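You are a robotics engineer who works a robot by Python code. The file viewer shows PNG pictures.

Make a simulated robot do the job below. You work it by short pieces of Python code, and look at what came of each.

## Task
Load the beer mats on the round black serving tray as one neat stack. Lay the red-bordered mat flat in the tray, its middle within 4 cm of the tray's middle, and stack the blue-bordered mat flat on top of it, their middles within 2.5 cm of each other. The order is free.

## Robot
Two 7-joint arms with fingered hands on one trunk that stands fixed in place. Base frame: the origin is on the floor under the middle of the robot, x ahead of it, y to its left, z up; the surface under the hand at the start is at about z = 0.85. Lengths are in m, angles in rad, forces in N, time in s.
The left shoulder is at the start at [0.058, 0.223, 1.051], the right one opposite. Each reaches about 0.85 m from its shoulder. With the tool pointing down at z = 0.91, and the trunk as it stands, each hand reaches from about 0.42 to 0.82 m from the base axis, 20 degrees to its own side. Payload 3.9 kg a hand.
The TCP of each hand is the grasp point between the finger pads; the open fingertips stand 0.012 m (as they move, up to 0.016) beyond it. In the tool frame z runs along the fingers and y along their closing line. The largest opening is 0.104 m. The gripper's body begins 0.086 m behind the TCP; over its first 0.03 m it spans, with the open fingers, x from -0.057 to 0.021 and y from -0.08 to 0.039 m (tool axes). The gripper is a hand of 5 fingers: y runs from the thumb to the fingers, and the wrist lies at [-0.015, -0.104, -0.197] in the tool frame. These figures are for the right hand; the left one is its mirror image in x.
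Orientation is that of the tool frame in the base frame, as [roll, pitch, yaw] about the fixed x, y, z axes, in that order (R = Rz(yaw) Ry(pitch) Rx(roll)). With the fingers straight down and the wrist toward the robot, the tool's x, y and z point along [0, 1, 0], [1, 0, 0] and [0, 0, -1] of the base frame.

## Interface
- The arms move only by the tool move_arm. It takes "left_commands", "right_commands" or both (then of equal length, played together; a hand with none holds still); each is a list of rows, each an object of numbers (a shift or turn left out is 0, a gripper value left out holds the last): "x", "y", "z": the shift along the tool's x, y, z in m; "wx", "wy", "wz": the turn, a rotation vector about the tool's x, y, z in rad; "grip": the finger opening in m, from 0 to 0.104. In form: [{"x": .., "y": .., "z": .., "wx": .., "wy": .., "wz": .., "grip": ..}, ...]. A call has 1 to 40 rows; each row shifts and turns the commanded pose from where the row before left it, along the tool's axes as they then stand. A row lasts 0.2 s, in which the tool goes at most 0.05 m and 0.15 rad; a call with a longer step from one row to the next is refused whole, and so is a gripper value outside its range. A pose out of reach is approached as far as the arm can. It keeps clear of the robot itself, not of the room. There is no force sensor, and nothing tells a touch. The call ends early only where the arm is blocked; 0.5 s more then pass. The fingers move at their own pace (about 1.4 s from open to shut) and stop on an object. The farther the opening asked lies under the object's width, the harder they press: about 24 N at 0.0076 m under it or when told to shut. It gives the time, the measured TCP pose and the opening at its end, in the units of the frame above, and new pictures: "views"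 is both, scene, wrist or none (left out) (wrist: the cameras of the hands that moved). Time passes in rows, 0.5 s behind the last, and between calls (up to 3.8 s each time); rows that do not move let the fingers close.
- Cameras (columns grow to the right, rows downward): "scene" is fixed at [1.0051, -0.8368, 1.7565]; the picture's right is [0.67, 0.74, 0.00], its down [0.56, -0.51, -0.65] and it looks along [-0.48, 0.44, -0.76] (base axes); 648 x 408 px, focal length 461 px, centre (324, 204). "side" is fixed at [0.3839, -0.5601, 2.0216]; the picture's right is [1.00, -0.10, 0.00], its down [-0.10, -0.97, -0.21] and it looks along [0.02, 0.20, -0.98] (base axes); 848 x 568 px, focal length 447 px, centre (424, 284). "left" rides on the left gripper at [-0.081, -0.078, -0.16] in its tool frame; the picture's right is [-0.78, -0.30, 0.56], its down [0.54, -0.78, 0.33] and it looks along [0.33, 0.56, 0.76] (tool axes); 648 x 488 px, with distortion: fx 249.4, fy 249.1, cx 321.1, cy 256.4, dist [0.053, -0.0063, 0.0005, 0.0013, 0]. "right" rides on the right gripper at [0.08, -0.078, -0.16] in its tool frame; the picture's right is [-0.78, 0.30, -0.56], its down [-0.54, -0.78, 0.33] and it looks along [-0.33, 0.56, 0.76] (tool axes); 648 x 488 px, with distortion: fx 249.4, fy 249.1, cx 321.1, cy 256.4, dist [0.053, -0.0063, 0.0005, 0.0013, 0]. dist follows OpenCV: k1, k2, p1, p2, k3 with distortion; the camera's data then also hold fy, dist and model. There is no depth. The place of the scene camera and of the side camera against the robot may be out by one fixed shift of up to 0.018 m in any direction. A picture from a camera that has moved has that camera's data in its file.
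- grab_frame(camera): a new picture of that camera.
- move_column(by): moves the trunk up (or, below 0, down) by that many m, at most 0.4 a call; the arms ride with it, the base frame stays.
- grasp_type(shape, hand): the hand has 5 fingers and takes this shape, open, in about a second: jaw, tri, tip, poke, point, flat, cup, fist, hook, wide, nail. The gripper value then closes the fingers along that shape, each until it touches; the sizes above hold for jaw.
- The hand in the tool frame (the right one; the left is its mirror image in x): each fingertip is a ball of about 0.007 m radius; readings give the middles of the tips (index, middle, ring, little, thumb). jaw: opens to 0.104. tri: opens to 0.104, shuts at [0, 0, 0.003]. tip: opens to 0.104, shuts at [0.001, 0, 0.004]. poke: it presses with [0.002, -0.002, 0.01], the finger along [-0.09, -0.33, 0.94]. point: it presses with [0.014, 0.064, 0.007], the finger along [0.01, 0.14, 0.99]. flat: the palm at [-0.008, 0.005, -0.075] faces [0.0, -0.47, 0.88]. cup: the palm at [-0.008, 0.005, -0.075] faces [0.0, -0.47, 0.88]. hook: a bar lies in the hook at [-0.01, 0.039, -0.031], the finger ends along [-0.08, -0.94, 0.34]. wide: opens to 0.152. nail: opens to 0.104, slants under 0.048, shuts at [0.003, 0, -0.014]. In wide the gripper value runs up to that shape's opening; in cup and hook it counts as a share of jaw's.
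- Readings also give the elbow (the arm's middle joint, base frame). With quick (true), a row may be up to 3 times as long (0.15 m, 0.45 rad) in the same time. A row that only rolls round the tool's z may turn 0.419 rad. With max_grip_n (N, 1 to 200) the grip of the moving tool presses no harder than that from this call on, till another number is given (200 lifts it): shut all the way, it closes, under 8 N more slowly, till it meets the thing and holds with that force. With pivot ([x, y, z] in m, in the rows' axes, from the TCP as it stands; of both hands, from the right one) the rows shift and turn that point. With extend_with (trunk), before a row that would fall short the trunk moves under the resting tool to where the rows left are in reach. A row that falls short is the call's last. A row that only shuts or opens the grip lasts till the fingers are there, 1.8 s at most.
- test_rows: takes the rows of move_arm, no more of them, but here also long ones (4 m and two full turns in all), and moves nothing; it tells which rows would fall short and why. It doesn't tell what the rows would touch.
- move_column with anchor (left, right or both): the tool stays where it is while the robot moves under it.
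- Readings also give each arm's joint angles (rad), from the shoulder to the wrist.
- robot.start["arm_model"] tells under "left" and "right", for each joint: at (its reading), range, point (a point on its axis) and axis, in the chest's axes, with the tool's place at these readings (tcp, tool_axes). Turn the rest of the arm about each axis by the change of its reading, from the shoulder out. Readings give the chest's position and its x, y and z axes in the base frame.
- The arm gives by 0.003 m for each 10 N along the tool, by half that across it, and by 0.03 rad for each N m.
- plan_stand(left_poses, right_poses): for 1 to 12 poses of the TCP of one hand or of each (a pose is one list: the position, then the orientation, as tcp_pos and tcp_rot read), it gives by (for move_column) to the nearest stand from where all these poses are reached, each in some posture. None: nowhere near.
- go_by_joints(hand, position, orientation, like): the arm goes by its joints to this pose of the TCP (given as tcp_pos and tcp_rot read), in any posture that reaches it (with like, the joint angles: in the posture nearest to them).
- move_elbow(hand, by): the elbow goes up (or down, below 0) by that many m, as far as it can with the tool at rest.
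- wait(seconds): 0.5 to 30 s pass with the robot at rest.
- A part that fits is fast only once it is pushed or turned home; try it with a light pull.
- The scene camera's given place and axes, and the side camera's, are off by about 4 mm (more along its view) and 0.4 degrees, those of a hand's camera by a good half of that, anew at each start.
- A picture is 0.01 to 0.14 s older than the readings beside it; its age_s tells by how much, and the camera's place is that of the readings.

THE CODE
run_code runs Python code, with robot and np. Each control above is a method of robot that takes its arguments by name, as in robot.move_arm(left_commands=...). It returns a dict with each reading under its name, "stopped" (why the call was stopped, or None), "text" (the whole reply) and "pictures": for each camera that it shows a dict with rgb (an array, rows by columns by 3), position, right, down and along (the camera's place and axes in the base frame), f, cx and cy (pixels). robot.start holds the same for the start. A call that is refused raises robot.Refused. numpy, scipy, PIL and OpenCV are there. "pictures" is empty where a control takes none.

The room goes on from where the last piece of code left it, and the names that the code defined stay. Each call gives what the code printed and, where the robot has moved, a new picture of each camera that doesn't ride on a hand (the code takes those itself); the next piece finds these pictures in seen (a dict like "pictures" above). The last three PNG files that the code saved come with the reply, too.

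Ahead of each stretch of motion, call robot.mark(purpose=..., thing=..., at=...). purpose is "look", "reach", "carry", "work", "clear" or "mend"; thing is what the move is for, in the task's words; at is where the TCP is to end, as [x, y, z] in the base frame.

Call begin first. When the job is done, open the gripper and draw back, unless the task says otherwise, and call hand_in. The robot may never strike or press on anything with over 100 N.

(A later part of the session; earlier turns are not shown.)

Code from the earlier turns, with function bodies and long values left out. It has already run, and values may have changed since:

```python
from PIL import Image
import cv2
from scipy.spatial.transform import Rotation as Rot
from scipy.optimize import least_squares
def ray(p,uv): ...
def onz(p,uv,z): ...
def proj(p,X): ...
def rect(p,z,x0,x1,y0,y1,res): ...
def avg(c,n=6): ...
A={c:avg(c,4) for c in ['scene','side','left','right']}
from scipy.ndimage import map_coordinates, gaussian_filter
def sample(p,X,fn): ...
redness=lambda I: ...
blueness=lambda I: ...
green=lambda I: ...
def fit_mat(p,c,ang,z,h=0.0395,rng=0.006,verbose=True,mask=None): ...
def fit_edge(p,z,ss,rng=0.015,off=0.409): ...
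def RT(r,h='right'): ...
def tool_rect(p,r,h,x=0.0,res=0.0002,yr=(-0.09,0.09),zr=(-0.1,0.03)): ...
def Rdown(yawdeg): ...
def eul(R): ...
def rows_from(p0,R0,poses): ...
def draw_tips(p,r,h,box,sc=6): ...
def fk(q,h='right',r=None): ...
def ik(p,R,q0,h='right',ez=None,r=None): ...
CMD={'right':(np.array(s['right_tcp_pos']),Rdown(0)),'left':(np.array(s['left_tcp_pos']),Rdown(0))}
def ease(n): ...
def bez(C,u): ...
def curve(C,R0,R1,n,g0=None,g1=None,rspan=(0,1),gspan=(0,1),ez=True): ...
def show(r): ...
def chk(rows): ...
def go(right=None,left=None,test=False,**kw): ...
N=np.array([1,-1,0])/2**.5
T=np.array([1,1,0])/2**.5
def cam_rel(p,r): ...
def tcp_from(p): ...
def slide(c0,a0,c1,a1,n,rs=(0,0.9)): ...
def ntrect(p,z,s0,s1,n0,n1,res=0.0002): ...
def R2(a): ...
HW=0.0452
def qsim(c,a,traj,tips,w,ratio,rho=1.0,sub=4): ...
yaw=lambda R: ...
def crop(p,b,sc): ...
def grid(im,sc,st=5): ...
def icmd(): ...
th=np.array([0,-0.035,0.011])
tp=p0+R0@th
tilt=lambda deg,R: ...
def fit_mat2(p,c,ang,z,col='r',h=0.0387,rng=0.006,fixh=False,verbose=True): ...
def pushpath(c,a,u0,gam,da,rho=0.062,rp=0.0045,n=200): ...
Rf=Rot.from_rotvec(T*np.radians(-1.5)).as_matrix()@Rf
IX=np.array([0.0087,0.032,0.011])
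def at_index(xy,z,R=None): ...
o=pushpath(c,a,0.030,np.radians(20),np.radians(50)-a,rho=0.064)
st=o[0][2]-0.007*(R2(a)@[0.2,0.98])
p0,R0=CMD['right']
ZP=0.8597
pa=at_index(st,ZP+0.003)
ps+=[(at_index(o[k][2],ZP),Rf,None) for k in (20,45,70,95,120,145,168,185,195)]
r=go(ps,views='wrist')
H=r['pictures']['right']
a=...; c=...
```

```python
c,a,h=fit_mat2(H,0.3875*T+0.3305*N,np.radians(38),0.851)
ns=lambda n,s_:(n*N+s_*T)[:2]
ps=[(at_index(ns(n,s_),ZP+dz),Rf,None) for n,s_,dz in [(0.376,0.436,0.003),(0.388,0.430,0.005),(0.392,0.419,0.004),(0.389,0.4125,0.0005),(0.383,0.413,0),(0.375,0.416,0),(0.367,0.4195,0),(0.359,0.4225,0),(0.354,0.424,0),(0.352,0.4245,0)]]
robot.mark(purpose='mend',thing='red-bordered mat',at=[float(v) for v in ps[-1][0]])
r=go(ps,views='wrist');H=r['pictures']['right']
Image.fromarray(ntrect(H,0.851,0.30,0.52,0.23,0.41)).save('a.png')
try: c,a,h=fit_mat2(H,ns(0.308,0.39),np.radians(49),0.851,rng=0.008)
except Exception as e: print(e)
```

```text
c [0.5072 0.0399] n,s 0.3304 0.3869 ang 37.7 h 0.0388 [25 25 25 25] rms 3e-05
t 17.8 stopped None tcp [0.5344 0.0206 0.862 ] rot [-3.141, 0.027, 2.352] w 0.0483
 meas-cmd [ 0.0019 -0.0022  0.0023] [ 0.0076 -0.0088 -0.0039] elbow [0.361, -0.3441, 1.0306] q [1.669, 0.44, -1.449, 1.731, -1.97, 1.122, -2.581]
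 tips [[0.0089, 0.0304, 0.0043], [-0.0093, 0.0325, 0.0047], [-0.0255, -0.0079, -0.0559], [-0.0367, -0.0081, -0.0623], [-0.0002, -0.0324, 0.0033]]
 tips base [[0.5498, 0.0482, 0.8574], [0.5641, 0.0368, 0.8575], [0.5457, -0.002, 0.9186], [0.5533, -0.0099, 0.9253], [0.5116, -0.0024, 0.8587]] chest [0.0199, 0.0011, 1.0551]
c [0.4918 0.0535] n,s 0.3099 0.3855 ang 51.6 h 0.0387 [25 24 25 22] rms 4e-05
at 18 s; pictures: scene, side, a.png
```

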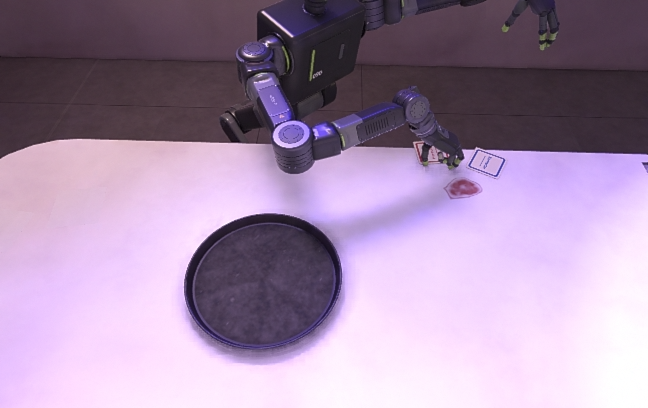

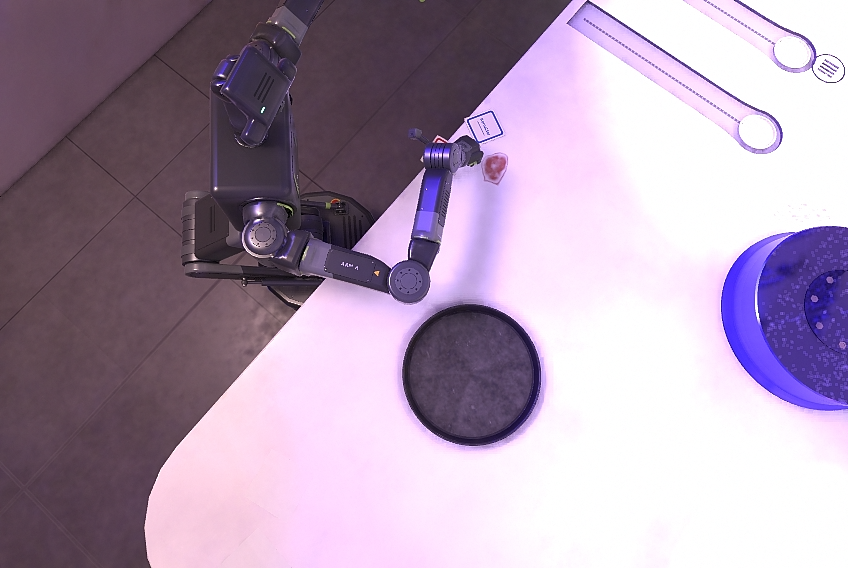

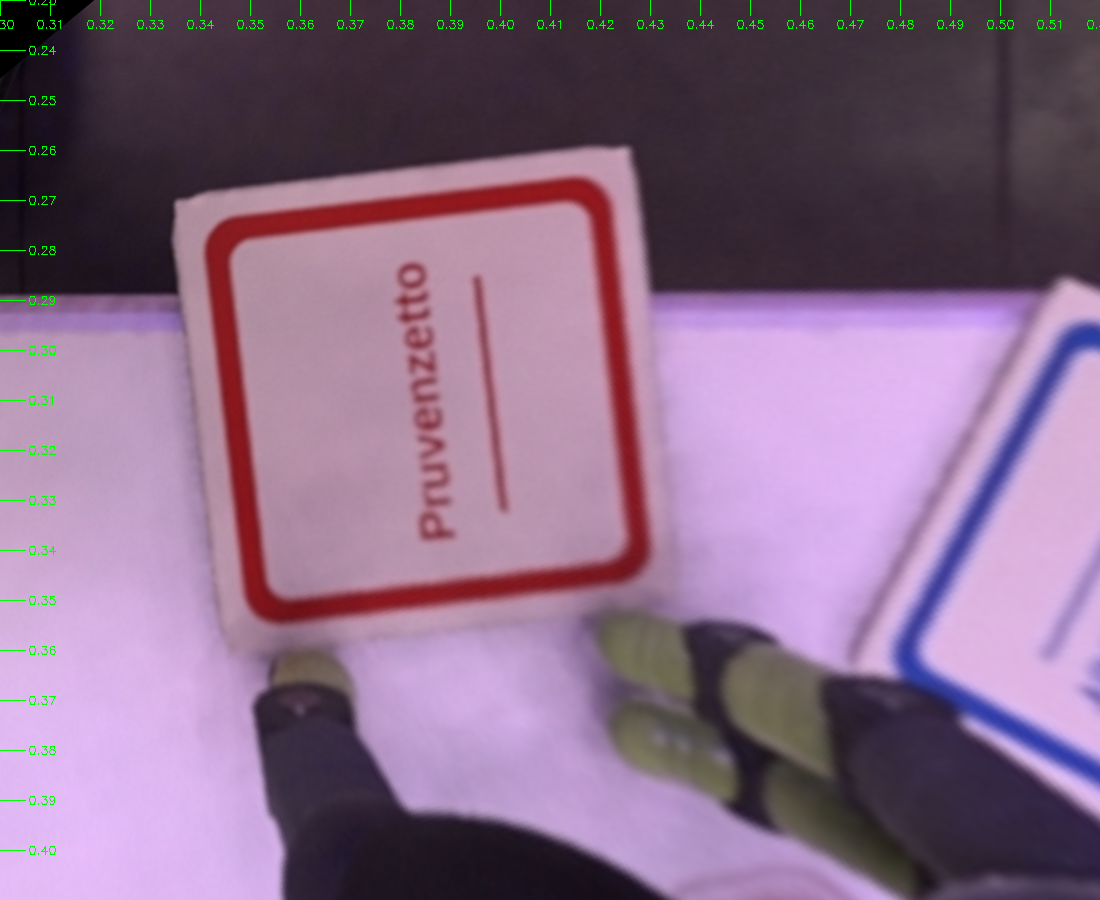

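```python
Rz=lambda d:Rot.from_euler('z',d,degrees=True).as_matrix()
Rf2=Rz(-2.0)@Rf
ps=[(at_index(ns(0.3498,0.4247),ZP,Rz(-1)@Rf),Rz(-1)@Rf,None),(at_index(ns(0.3478,0.4249),ZP,Rf2),Rf2,None),(at_index(ns(0.3478,0.4249),ZP,Rf2),Rf2,None),(at_index(ns(0.3525,0.4247),ZP+0.003,Rf2),Rf2,None)]
robot.mark(purpose='work',thing='red-bordered mat',at=[float(v) for v in ps[1][0]])
ce=np.r_[ns(0.305,0.3855),0];Rg=Rdown(49.5)
hv=ce+0.031*Rg[:,0];hv[2]=0.870
p0=ps[-1][0]
ps+=curve([p0,p0+(0,0,0.02),hv+(0,0,0.012),hv],Rf2,Rg,7,0.05,0.104,gspan=(0.1,0.7))
r=go(ps,views='wrist');H=r['pictures']['right']
Image.fromarray(ntrect(H,0.851,0.28,0.50,0.22,0.38)).save('a.png')
c,a,h=fit_mat2(H,ns(0.305,0.3855),np.radians(49.5),0.851,rng=0.008)
def tips_in_mat(r,c,a):
    t,R=RT(r);X=np.array(r['right_fingertips'])[[0,1,4]]@R.T+t
    for nm,x in zip(('index','middle','thumb'),X): print(nm,'u,v',((x[:2]-c)@R2(a)).round(4),'n',round(x@N,4),'z',round(x[2],4))
tips_in_mat(r,c,a)
Image.fromarray(draw_tips(H,r,'right',(200,180,420,420),5)).save('b.png')
```

```text
t 20.4 stopped None tcp [0.4633 0.0768 0.8683] rot [-3.138, -0.001, 2.429] w 0.0973
 meas-cmd [-0.0014 -0.0003 -0.0017] [-0.0021  0.0031 -0.0057] elbow [0.3709, -0.3107, 1.0323] q [1.681, 0.339, -1.452, 1.871, -2.011, 1.182, -2.412]
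 tips [[0.0085, 0.0582, 0.0035], [-0.0087, 0.0593, 0.0037], [-0.0255, -0.0079, -0.0559], [-0.0367, -0.0081, -0.0623], [0.0, -0.0591, 0.0016]]
 tips base [[0.4949, 0.1264, 0.8646], [0.5086, 0.116, 0.8644], [0.4776, 0.0543, 0.9242], [0.486, 0.0468, 0.9306], [0.4247, 0.0321, 0.8669]] chest [0.0209, 0.0012, 1.0568]
c [0.4871 0.0573] n,s 0.3039 0.3849 ang 50.0 h 0.0386 [16 25  3  1] rms 4e-05
index u,v [0.058  0.0385] n 0.2606 z 0.8646
middle u,v [0.0588 0.0212] n 0.2777 z 0.8644
thumb u,v [-0.0595  0.0316] n 0.2776 z 0.8669
at 21 s; pictures: scene, side, a.png, b.png
```

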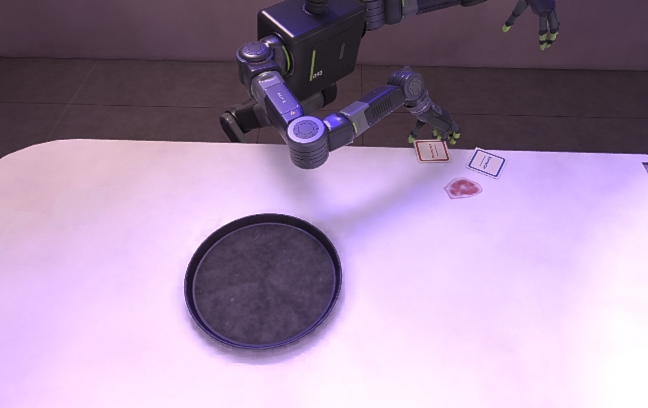

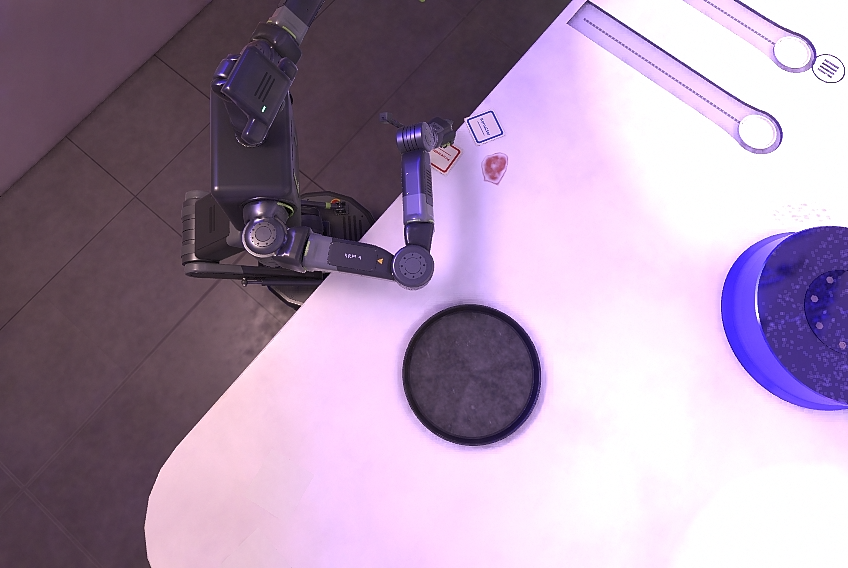

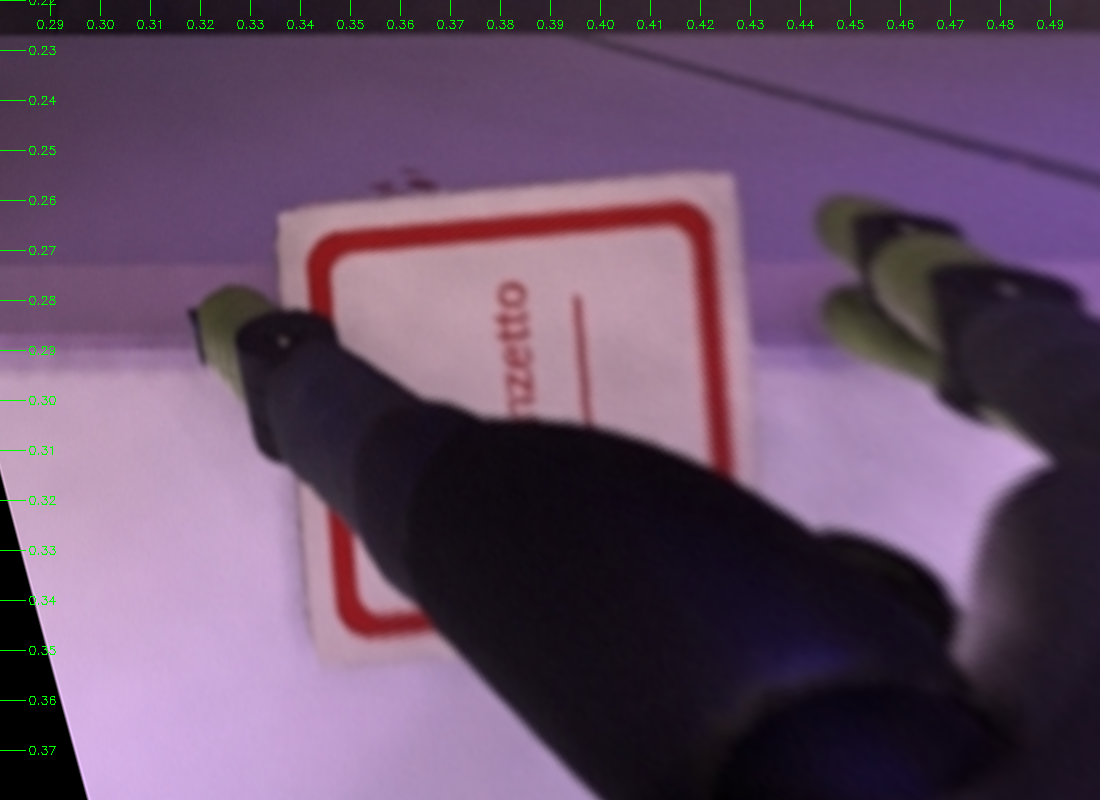

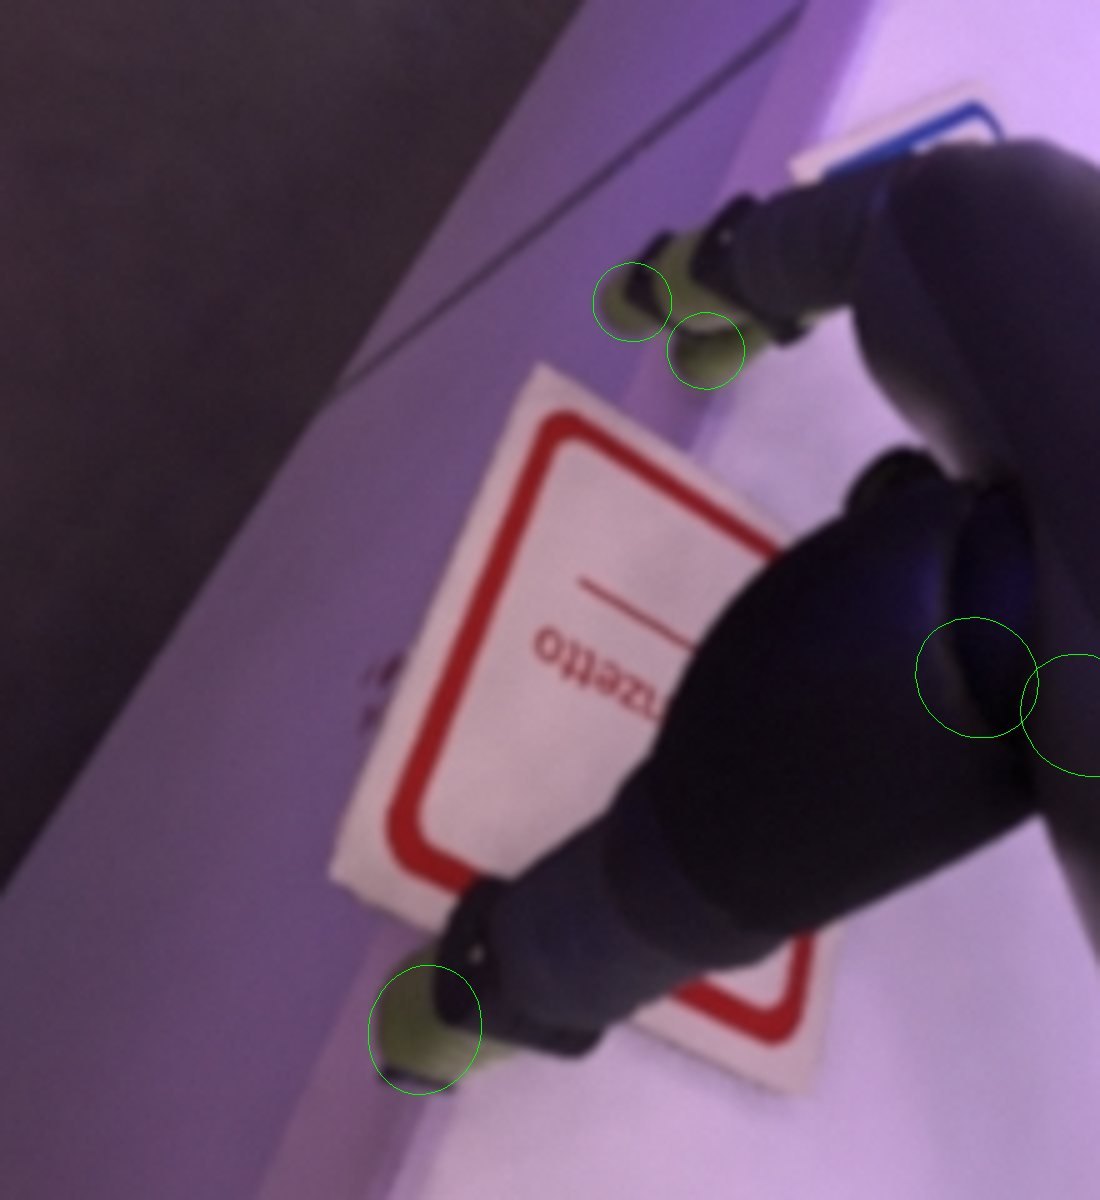

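```python
p0,R0=CMD['right'];Rg2=tilt(0.6,Rdown(50.2))
pg=p0+0.001*N+0.0005*T;pg[2]=p0[2]-0.0155
robot.mark(purpose='reach',thing='red-bordered mat',at=[float(v) for v in pg])
ps=[(p0+(pg-p0)*e,Rg2,0.104) for e in (0.35,0.75,1.0)]+[(pg,Rg2,0.104),(pg,Rg2,0.082)]
r=go(ps,views='wrist',max_grip_n=4);H=r['pictures']['right']
c,a,h=fit_mat2(H,c,a,0.851,rng=0.007);tips_in_mat(r,c,a)
Image.fromarray(ntrect(H,0.851,0.28,0.50,0.22,0.38)).save('a.png')
Image.fromarray(draw_tips(H,r,'right',(200,180,420,420),5)).save('b.png')
```

```text
t 22.8 stopped None tcp [0.4662 0.0752 0.8521] rot [3.133, 0.002, 2.443] w 0.0899
 meas-cmd [ 0.0005 -0.0015 -0.0024] [-0.0027 -0.0003 -0.004 ] elbow [0.371, -0.3183, 1.0247] q [1.648, 0.351, -1.471, 1.876, -2.049, 1.145, -2.424]
 tips [[0.0092, 0.0537, 0.004], [-0.0086, 0.0535, 0.0036], [-0.0252, -0.0079, -0.0574], [-0.0357, -0.0076, -0.0648], [-0.0002, -0.0519, 0.002]]
 tips base [[0.4937, 0.1223, 0.8485], [0.5072, 0.1107, 0.849], [0.48, 0.0526, 0.9095], [0.4882, 0.0461, 0.9169], [0.433, 0.0353, 0.8497]] chest [0.0209, 0.0013, 1.0568]
c [0.4893 0.0592] n,s 0.3041 0.3878 ang 49.6 h 0.0387 [16 25  2  2] rms 9e-05
index u,v [0.0509 0.0375] n 0.2627 z 0.8485
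middle u,v [0.0508 0.0197] n 0.2804 z 0.849
thumb u,v [-0.0546  0.0274] n 0.2812 z 0.8497
at 23 s; pictures: scene, side, a.png, b.png
```

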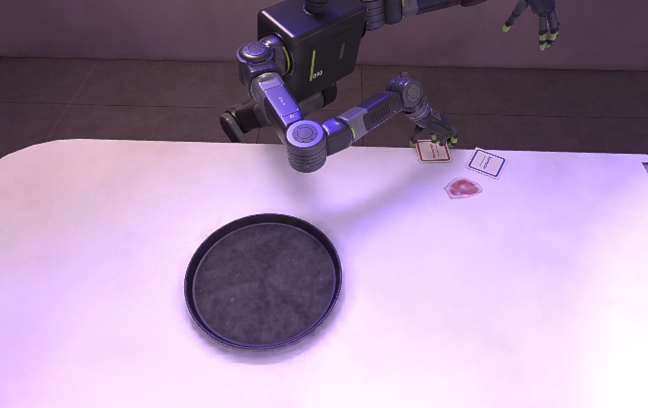

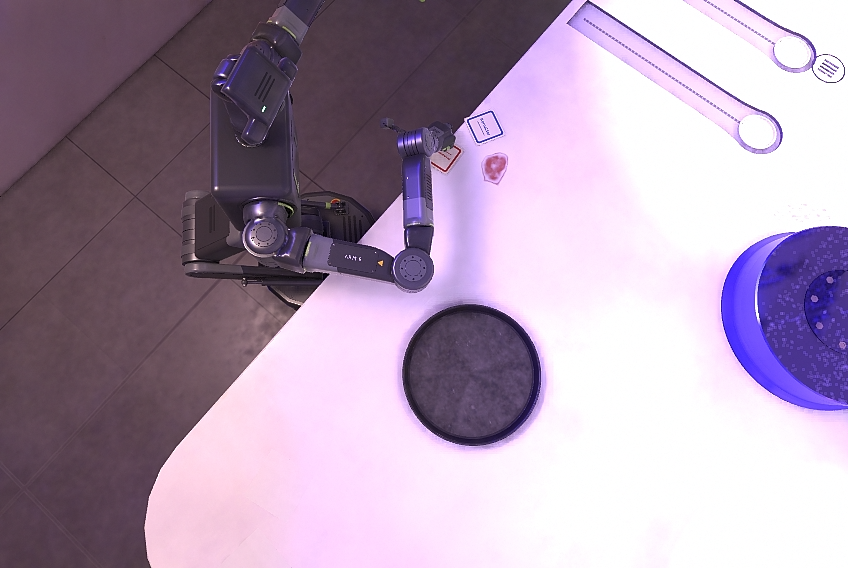

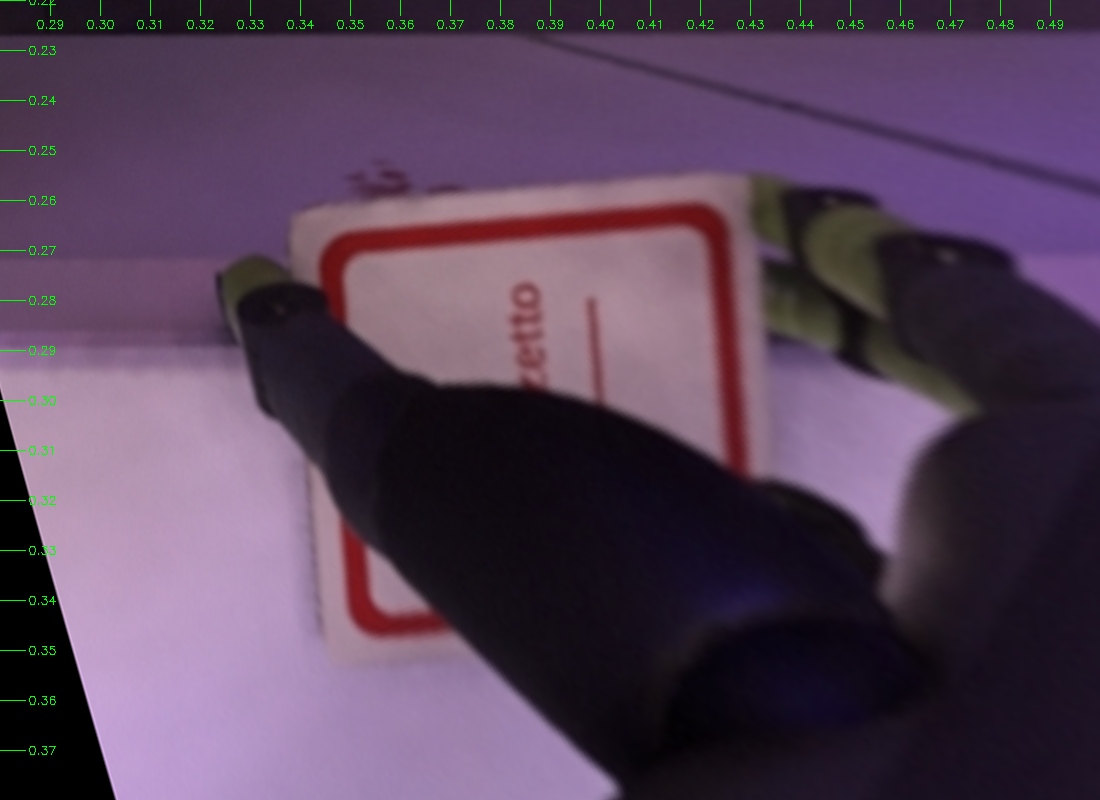

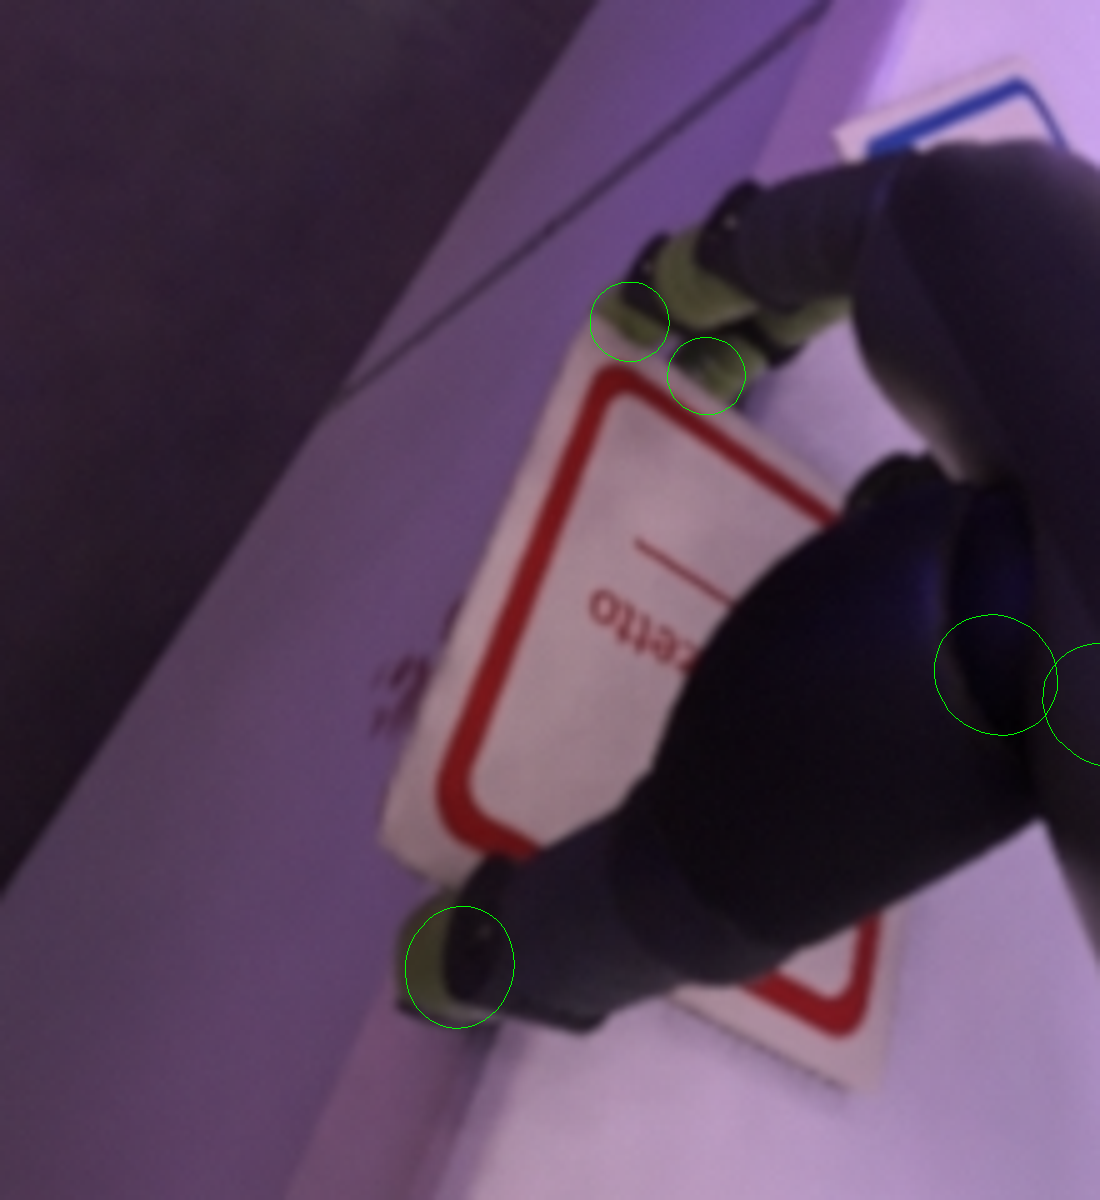

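```python
Hg=H;rg=r;cg,ag=c,a
p0,R0=CMD['right']
ps=[(p0+(0,0,dz)+dn*N+ds*T,R0,None) for dz,dn,ds in [(0.003,0,0),(0.009,0,0),(0.016,0.002,0),(0.022,0.011,-0.002),(0.027,0.024,-0.008),(0.030,0.036,-0.016),(0.031,0.042,-0.021)]]
robot.mark(purpose='carry',thing='red-bordered mat',at=[0.48,-0.54,0.865])
r=go(ps,views='wrist');H=r['pictures']['right']
Image.fromarray(np.hstack([crop(Hg,(230,200,420,420),4),crop(H,(230,200,420,420),4)])).save('a.png')
Hg_=dict(Hg);Hg_['rgb']=H['rgb'];fit_mat2(Hg_,cg,ag,0.851)
```

```text
t 24.7 stopped None tcp [0.4804 0.0323 0.8826] rot [3.133, 0.002, 2.443] w 0.0883
 meas-cmd [-0.0002  0.0001 -0.0029] [-0.0027 -0.0003 -0.004 ] elbow [0.3574, -0.3539, 1.0372] q [1.691, 0.471, -1.419, 1.901, -1.929, 1.154, -2.536]
 tips [[0.008, 0.0525, 0.0047], [-0.0099, 0.0512, 0.0038], [-0.0248, -0.0064, -0.0615], [-0.0367, -0.0075, -0.0667], [-0.0002, -0.0519, 0.002]]
 tips base [[0.5081, 0.0777, 0.8783], [0.5209, 0.0652, 0.8793], [0.4948, 0.0111, 0.9441], [0.5032, 0.0026, 0.9493], [0.4472, -0.0076, 0.8802]] chest [0.0209, 0.001, 1.0568]
c [0.4752 0.0411] n,s 0.307 0.3651 ang 51.6 h 0.0387 [ 7 17  0  0] rms 0.00018
at 25 s; pictures: scene, side, a.png
```

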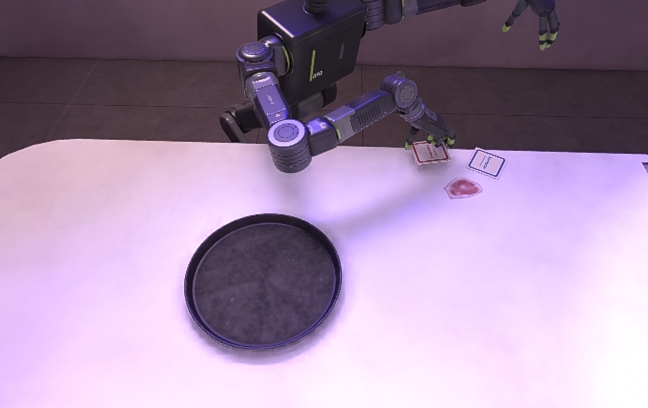

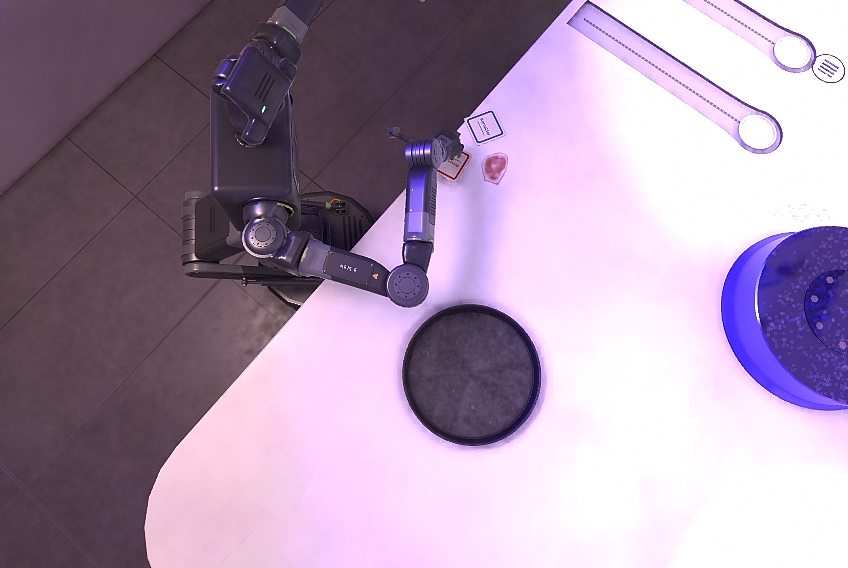

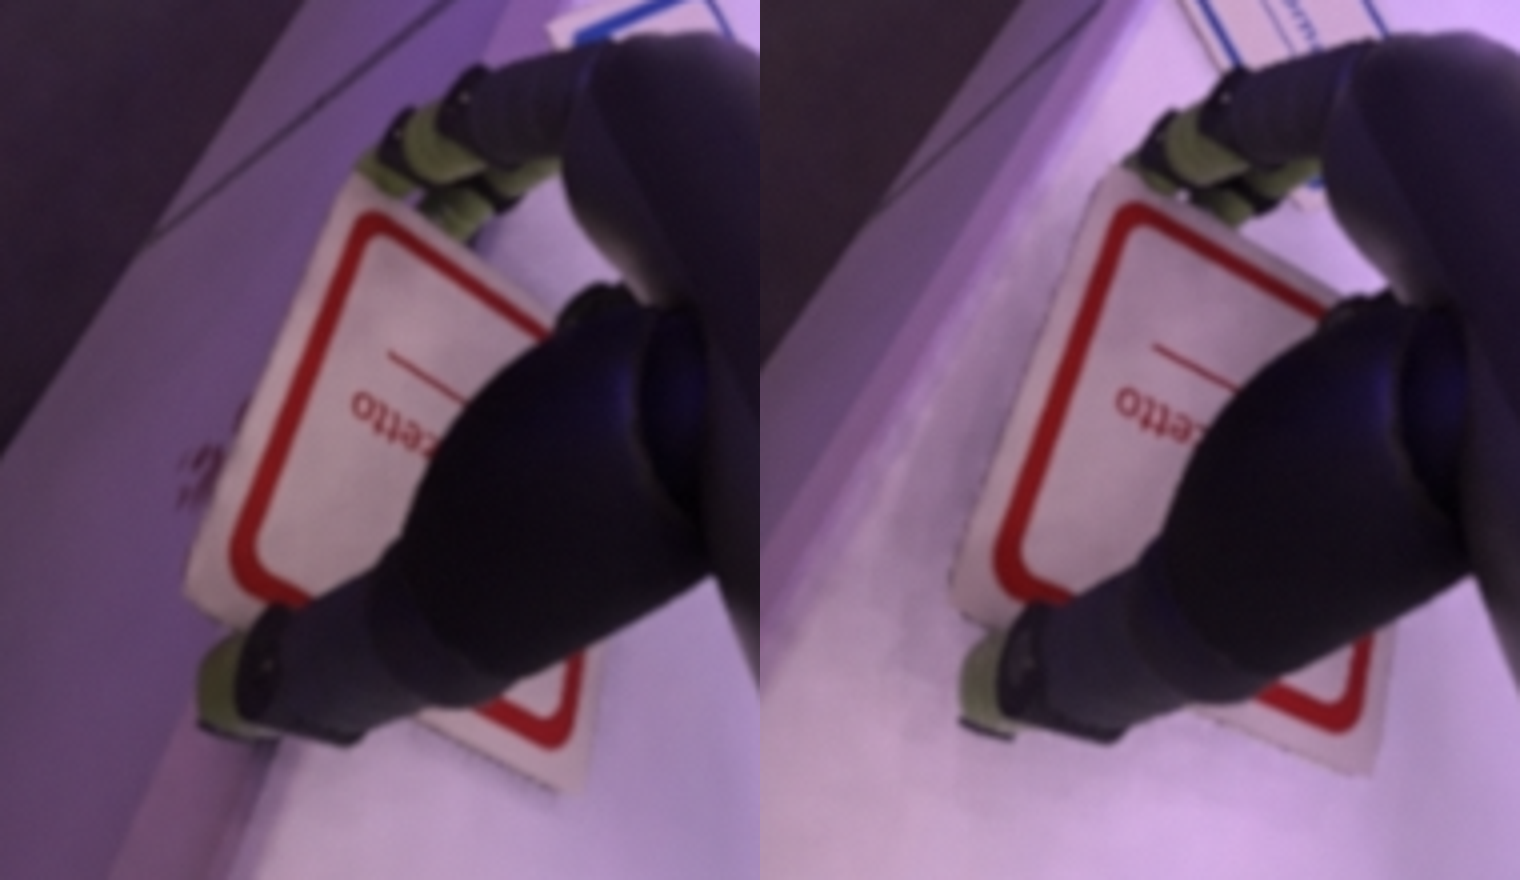

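```python
def fit6(p,Rm,cm,col='r',rng=0.007,verbose=True,r=None,iters=5):
    fn=(lambda I:(I[...,0]-I[...,1])/(I[...,0]+I[...,1]+20)) if col=='r' else (lambda I:(I[...,2]-I[...,0])/(I[...,2]+I[...,0]+20))
    I=p['rgb'].astype(float);F=fn(I);G=I[...,1];h=0.0387;cm=np.array(cm,float);c_0=cm.copy();R_0=Rm.copy()
    for it in range(iters):
        uvs=[];ks=[]
        for k in range(4):
            a=k*np.pi/2; n=np.array([np.cos(a),np.sin(a),0]); t=np.array([-n[1],n[0],0])
            for s_ in np.linspace(-0.031,0.031,32):
                rr=np.linspace(h-rng,h+rng,57)
                uv=proj(p,(s_*t+rr[:,None]*n)@Rm.T+cm)
                f=map_coordinates(F,[uv[:,1],uv[:,0]],order=1,mode='nearest');v=map_coordinates(G,[uv[:,1],uv[:,0]],order=1,mode='nearest')
                i=np.argmax(f);lo_,hi_=max(i-18,0),min(i+18,56)
                lo,hi=v[lo_],v[hi_];base=min(lo,hi)
                if f[i]-max(f[lo_],f[hi_])<0.15 or base-v[i]<20 or base<0.7*max(lo,hi): continue
                w=np.clip(base-v-0.3*(base-v[i]),0,None);w[:lo_]=0;w[hi_+1:]=0
                uvs.append((w[:,None]*uv).sum(0)/w.sum());ks.append(k)
        d=ray(p,uvs);ks=np.array(ks)
        def f(x):
            R=Rot.from_rotvec(x[3:]).as_matrix()@R_0;c=x[:3]
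            X=p['position']+d*(((c-p['position'])@R[:,2])/(d@R[:,2]))[:,None];L=(X-c)@R
            return np.r_[L[:,0]*np.cos(ks*np.pi/2)+L[:,1]*np.sin(ks*np.pi/2)-h,(x[:3]-c_0)*0.003,x[3:]*0.0003]
        so=least_squares(f,np.r_[cm,Rot.from_matrix(Rm@R_0.T).as_rotvec()],loss='soft_l1',f_scale=0.0002,x_scale=[1,1,1,20,20,20])
        cm=so.x[:3];Rm=Rot.from_rotvec(so.x[3:]).as_matrix()@R_0
    if verbose:
        print('centre',cm.round(4),'normal',Rm[:,2].round(3),'ang',round(np.degrees(np.arctan2(Rm[1,0],Rm[0,0])),1),np.bincount(ks,minlength=4),'rms',round(np.std(so.fun),5))
        t,R=tcp_from(p);print(' in tool: centre',(R.T@(cm-t)).round(4),'normal',(R.T@Rm[:,2]).round(3),'u',(R.T@Rm[:,0]).round(3))
    return Rm,cm
Rm0,cm0=fit6(Hg,Rz(np.degrees(ag)),np.r_[cg,0.851])
dp=RT(r)[0]-RT(rg)[0]
Rm,cm=fit6(H,Rot.from_rotvec(-Rm0[:,0]*0.12).as_matrix()@Rm0,cm0+dp+(0,0,0.007))
H3=robot.grab_frame(camera='right')['pictures']['right'];Rm,cm=fit6(H3,Rm,cm)
def overlay(p,Rm,cm,box=(230,200,420,420),sc=4):
    im=crop(p,box,sc)
    for hh in (0.0387,HW):
        q=np.array([[1,1,0],[1,-1,0],[-1,-1,0],[-1,1,0],[1,1,0]])*hh;q=np.vstack([np.linspace(a,b,10) for a,b in zip(q[:-1],q[1:])])
        cv2.polylines(im,[((proj(p,q@Rm.T+cm)+0.5-box[:2])*sc).astype(np.int32)],True,(0,255,0),1)
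    return im
Image.fromarray(overlay(H3,Rm,cm)).save('a.png')
# tray: outer silhouette and floor ring
def circ(p,z,c0,r0,rng=0.02):
    pts=[]
    for a in np.linspace(0,2*np.pi,90,endpoint=False):
        rr=np.linspace(r0+rng,r0-rng,81);d=np.array([np.cos(a),np.sin(a)])
        v=sample(p,np.c_[c0+rr[:,None]*d,np.full(81,z)],green)
        if v[:8].mean()<120 or v.min()>70: continue
        pts.append(c0+rr[np.argmax(v<90)]*d)
    pts=np.array(pts);so=least_squares(lambda x:np.linalg.norm(pts-x[:2],axis=1)-x[2],[*c0,r0],loss='soft_l1',f_scale=0.001);return so.x.round(4),round(np.std(so.fun),4)
for z in (0.87,0.88,0.89): print(z,circ(A['side'],z,np.array([0.504,-0.56]),0.172),circ(A['scene'],z,np.array([0.504,-0.565]),0.172))
Image.fromarray(np.hstack([rect(A[c_],0.855,0.3,0.7,-0.76,-0.36,0.0006) for c_ in ('side','scene')])).save('b.png')
```

```text
centre [0.4888 0.0591 0.8513] normal [ 0.003 -0.009  1.   ] ang 49.9 [21 32  4  3] rms 3e-05
 in tool: centre [-0.0278  0.004   0.0005] normal [-0.009  0.003 -1.   ] u [0.001 1.    0.003]
centre [0.505  0.016  0.8863] normal [-0.106 -0.009  0.994] ang 53.0 [22 32  4  3] rms 3e-05
 in tool: centre [-0.0277  0.0058 -0.0031] normal [ 0.073 -0.065 -0.995] u [ 0.056  0.997 -0.061]
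centre [0.5049 0.016  0.8863] normal [-0.105 -0.009  0.994] ang 53.0 [22 32  4  3] rms 3e-05
 in tool: centre [-0.0276  0.0058 -0.0032] normal [ 0.072 -0.065 -0.995] u [ 0.056  0.997 -0.061]
0.87 (array([ 0.5037, -0.5584,  0.1749]), np.float64(0.0005)) (array([ 0.503 , -0.566 ,  0.1754]), np.float64(0.0013))
0.88 (array([ 0.5027, -0.5585,  0.1734]), np.float64(0.0005)) (array([ 0.5085, -0.5689,  0.1733]), np.float64(0.0013))
0.89 (array([ 0.5017, -0.5585,  0.1718]), np.float64(0.0005)) (array([ 0.5138, -0.5717,  0.1711]), np.float64(0.0008))
at 25 s; pictures: a.png, b.png
```

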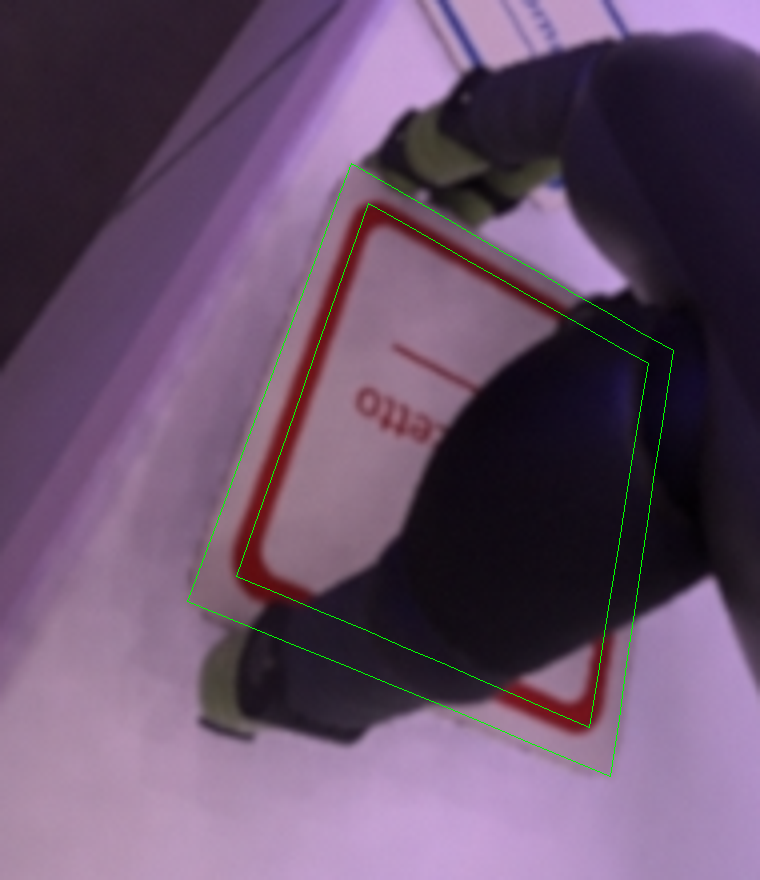

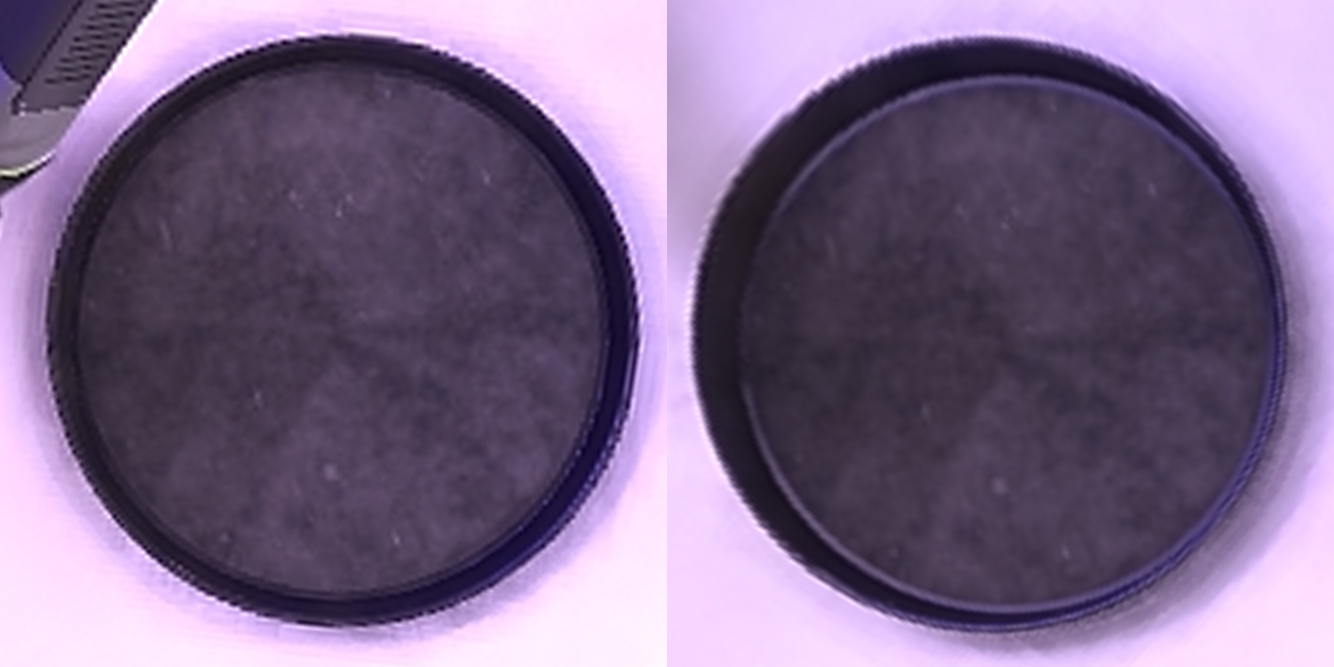

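```python
tray=np.array([0.500,-0.559,0.855])
t,R=tcp_from(H3);mc=R.T@(cm-t);mR=R.T@Rm
Rp=Rdown(-35);Rp=Rot.from_rotvec(-Rp[:,1]*np.radians(11)).as_matrix()@Rp
corn=np.array([[1,1,0],[1,-1,0],[-1,-1,0],[-1,1,0]])*HW@mR.T+mc
print('corner z rel',(corn@Rp.T)[:,2].round(4),'tips',(np.array(r['right_fingertips'])@Rp.T)[:,2].round(4)-0.007)
hv=tray-Rp@mc;hv[2]=0.900
p0,R0=CMD['right']
ps=curve([p0,(0.52,-0.10,0.935),(0.53,-0.38,0.98),hv+(0,0.02,0.05),hv],R0,Rp,20,rspan=(0,0.85))
print(np.array([q[0] for q in ps]).round(3));rr=go(ps,test=True)
```

```text
corner z rel [-0.0013  0.0226  0.0181 -0.0058] tips [-0.0131 -0.0088  0.0581  0.0655 -0.0089]
[[ 0.484  0.021  0.89 ]
 [ 0.488  0.005  0.895]
 [ 0.492 -0.016  0.901]
 [ 0.497 -0.041  0.908]
 [ 0.501 -0.069  0.915]
 [ 0.505 -0.102  0.922]
 [ 0.509 -0.137  0.929]
 [ 0.512 -0.174  0.935]
 [ 0.515 -0.214  0.941]
 [ 0.517 -0.254  0.945]
 [ 0.518 -0.294  0.949]
 [ 0.518 -0.333  0.951]
 [ 0.518 -0.372  0.951]
 [ 0.518 -0.408  0.949]
 [ 0.516 -0.441  0.945]
 [ 0.515 -0.47   0.94 ]
 [ 0.513 -0.495  0.932]
 [ 0.512 -0.514  0.922]
 [ 0.511 -0.527  0.911]
 [ 0.51  -0.534  0.9  ]]
[(np.float64(0.04038203387800349), np.float64(0.12044406335712148))]
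every row is in reach
right fingertips at the last pose, as now bent (base frame): [[0.557, -0.56, 0.892], [0.545, -0.572, 0.896], [0.497, -0.542, 0.964], [0.491, -0.55, 0.971], [0.466, -0.506, 0.895]]
at 25 s; pictures: scene, side
```

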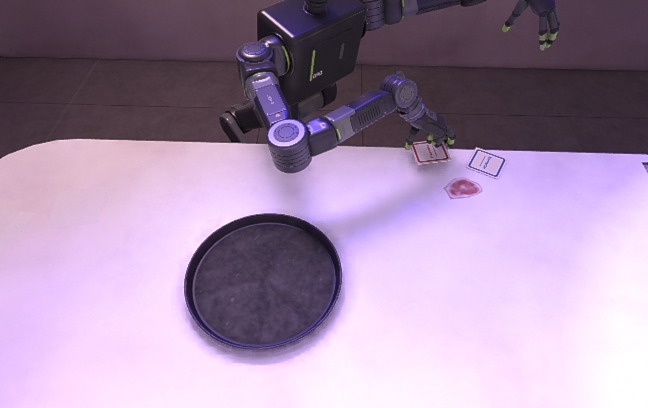

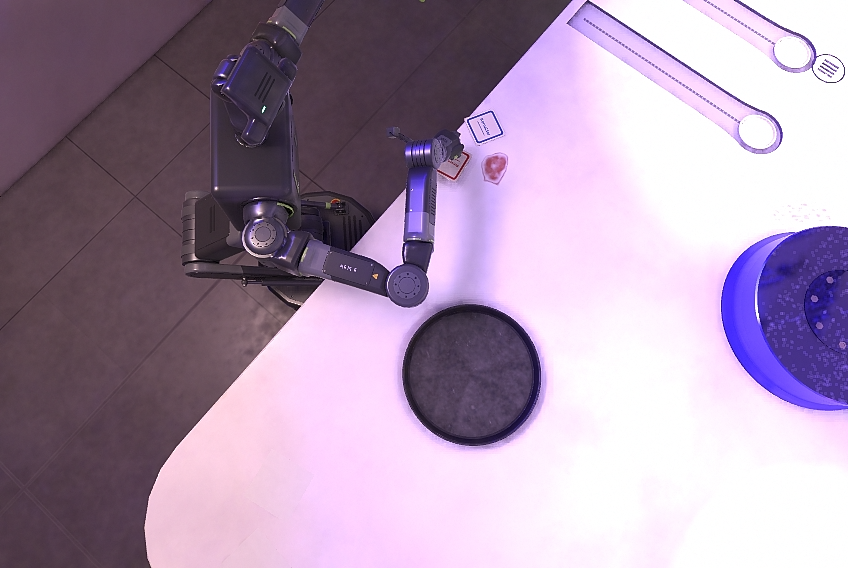

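```python
Rp=Rdown(-35);Rp=Rot.from_rotvec(Rp[:,1]*np.radians(11)).as_matrix()@Rp
print('corner z rel',(corn@Rp.T)[:,2].round(4),'tips',(np.array(r['right_fingertips'])@Rp.T)[:,2].round(4)-0.007)
hv=tray-Rp@mc;hv[2]=0.900
ps=curve([p0,(0.52,-0.10,0.935),(0.53,-0.38,0.98),hv+(0,0.02,0.05),hv],R0,Rp,20,rspan=(0,0.85))
rr=go(ps,test=True)
assert 'every row is in reach' in rr['text'] and (corn@Rp.T)[1:3,2].max()<0
robot.mark(purpose='carry',thing='red-bordered mat',at=[float(hv[0]),float(hv[1]),0.867])
r=go(ps,views='wrist');H=avg('right',4);H4=H
t,R=tcp_from(H);Rm,cm=fit6(H,R@mR,t+R@mc)
Image.fromarray(H['rgb']).resize((1296,976),Image.BICUBIC).save('a.png')
g=lambda im:np.clip(im.astype(float)*2,0,255).astype(np.uint8)
Image.fromarray(np.hstack([g(rect(p_,0.855,0.3,0.7,-0.76,-0.36,0.0008)) for p_ in (H,A['right'],A['side'])])).save('b.png')
```

```text
corner z rel [ 0.0063 -0.0042 -0.0106 -0.0002] tips [-0.0101 -0.0126  0.0486  0.0515 -0.009 ]
[(np.float64(0.040316760918607863), np.float64(0.12028353936397895))]
every row is in reach
right fingertips at the last pose, as now bent (base frame): [[0.558, -0.557, 0.895], [0.547, -0.57, 0.892], [0.484, -0.56, 0.954], [0.477, -0.569, 0.957], [0.468, -0.504, 0.895]]
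t 29.2 stopped None tcp [ 0.5109 -0.535   0.8968] rot [-3.141, -0.19, 0.957] w 0.0892
 meas-cmd [-0.0003 -0.002  -0.0032] [-0.0013  0.0016 -0.0028] elbow [0.0944, -0.5494, 1.0511] q [1.555, 1.513, -1.265, 1.689, -1.93, 1.129, -2.229]
 tips [[0.0089, 0.053, 0.0042], [-0.01, 0.0503, 0.0042], [-0.0247, -0.006, -0.0619], [-0.0365, -0.007, -0.0678], [0.0005, -0.0526, 0.003]]
 tips base [[0.5597, -0.5577, 0.8943], [0.5468, -0.5713, 0.8908], [0.4853, -0.561, 0.9529], [0.4772, -0.5708, 0.9565], [0.4685, -0.5038, 0.894]] chest [0.0191, 0.0, 1.0572]
centre [ 0.4992 -0.5603  0.8963] normal [-0.086 -0.044  0.995] ang -32.8 [18 32  4  3] rms 4e-05
 in tool: centre [-0.0269  0.0053 -0.0044] normal [ 0.102 -0.045 -0.994] u [ 0.052  0.998 -0.04 ]
at 29 s; pictures: scene, side, a.png, b.png
```

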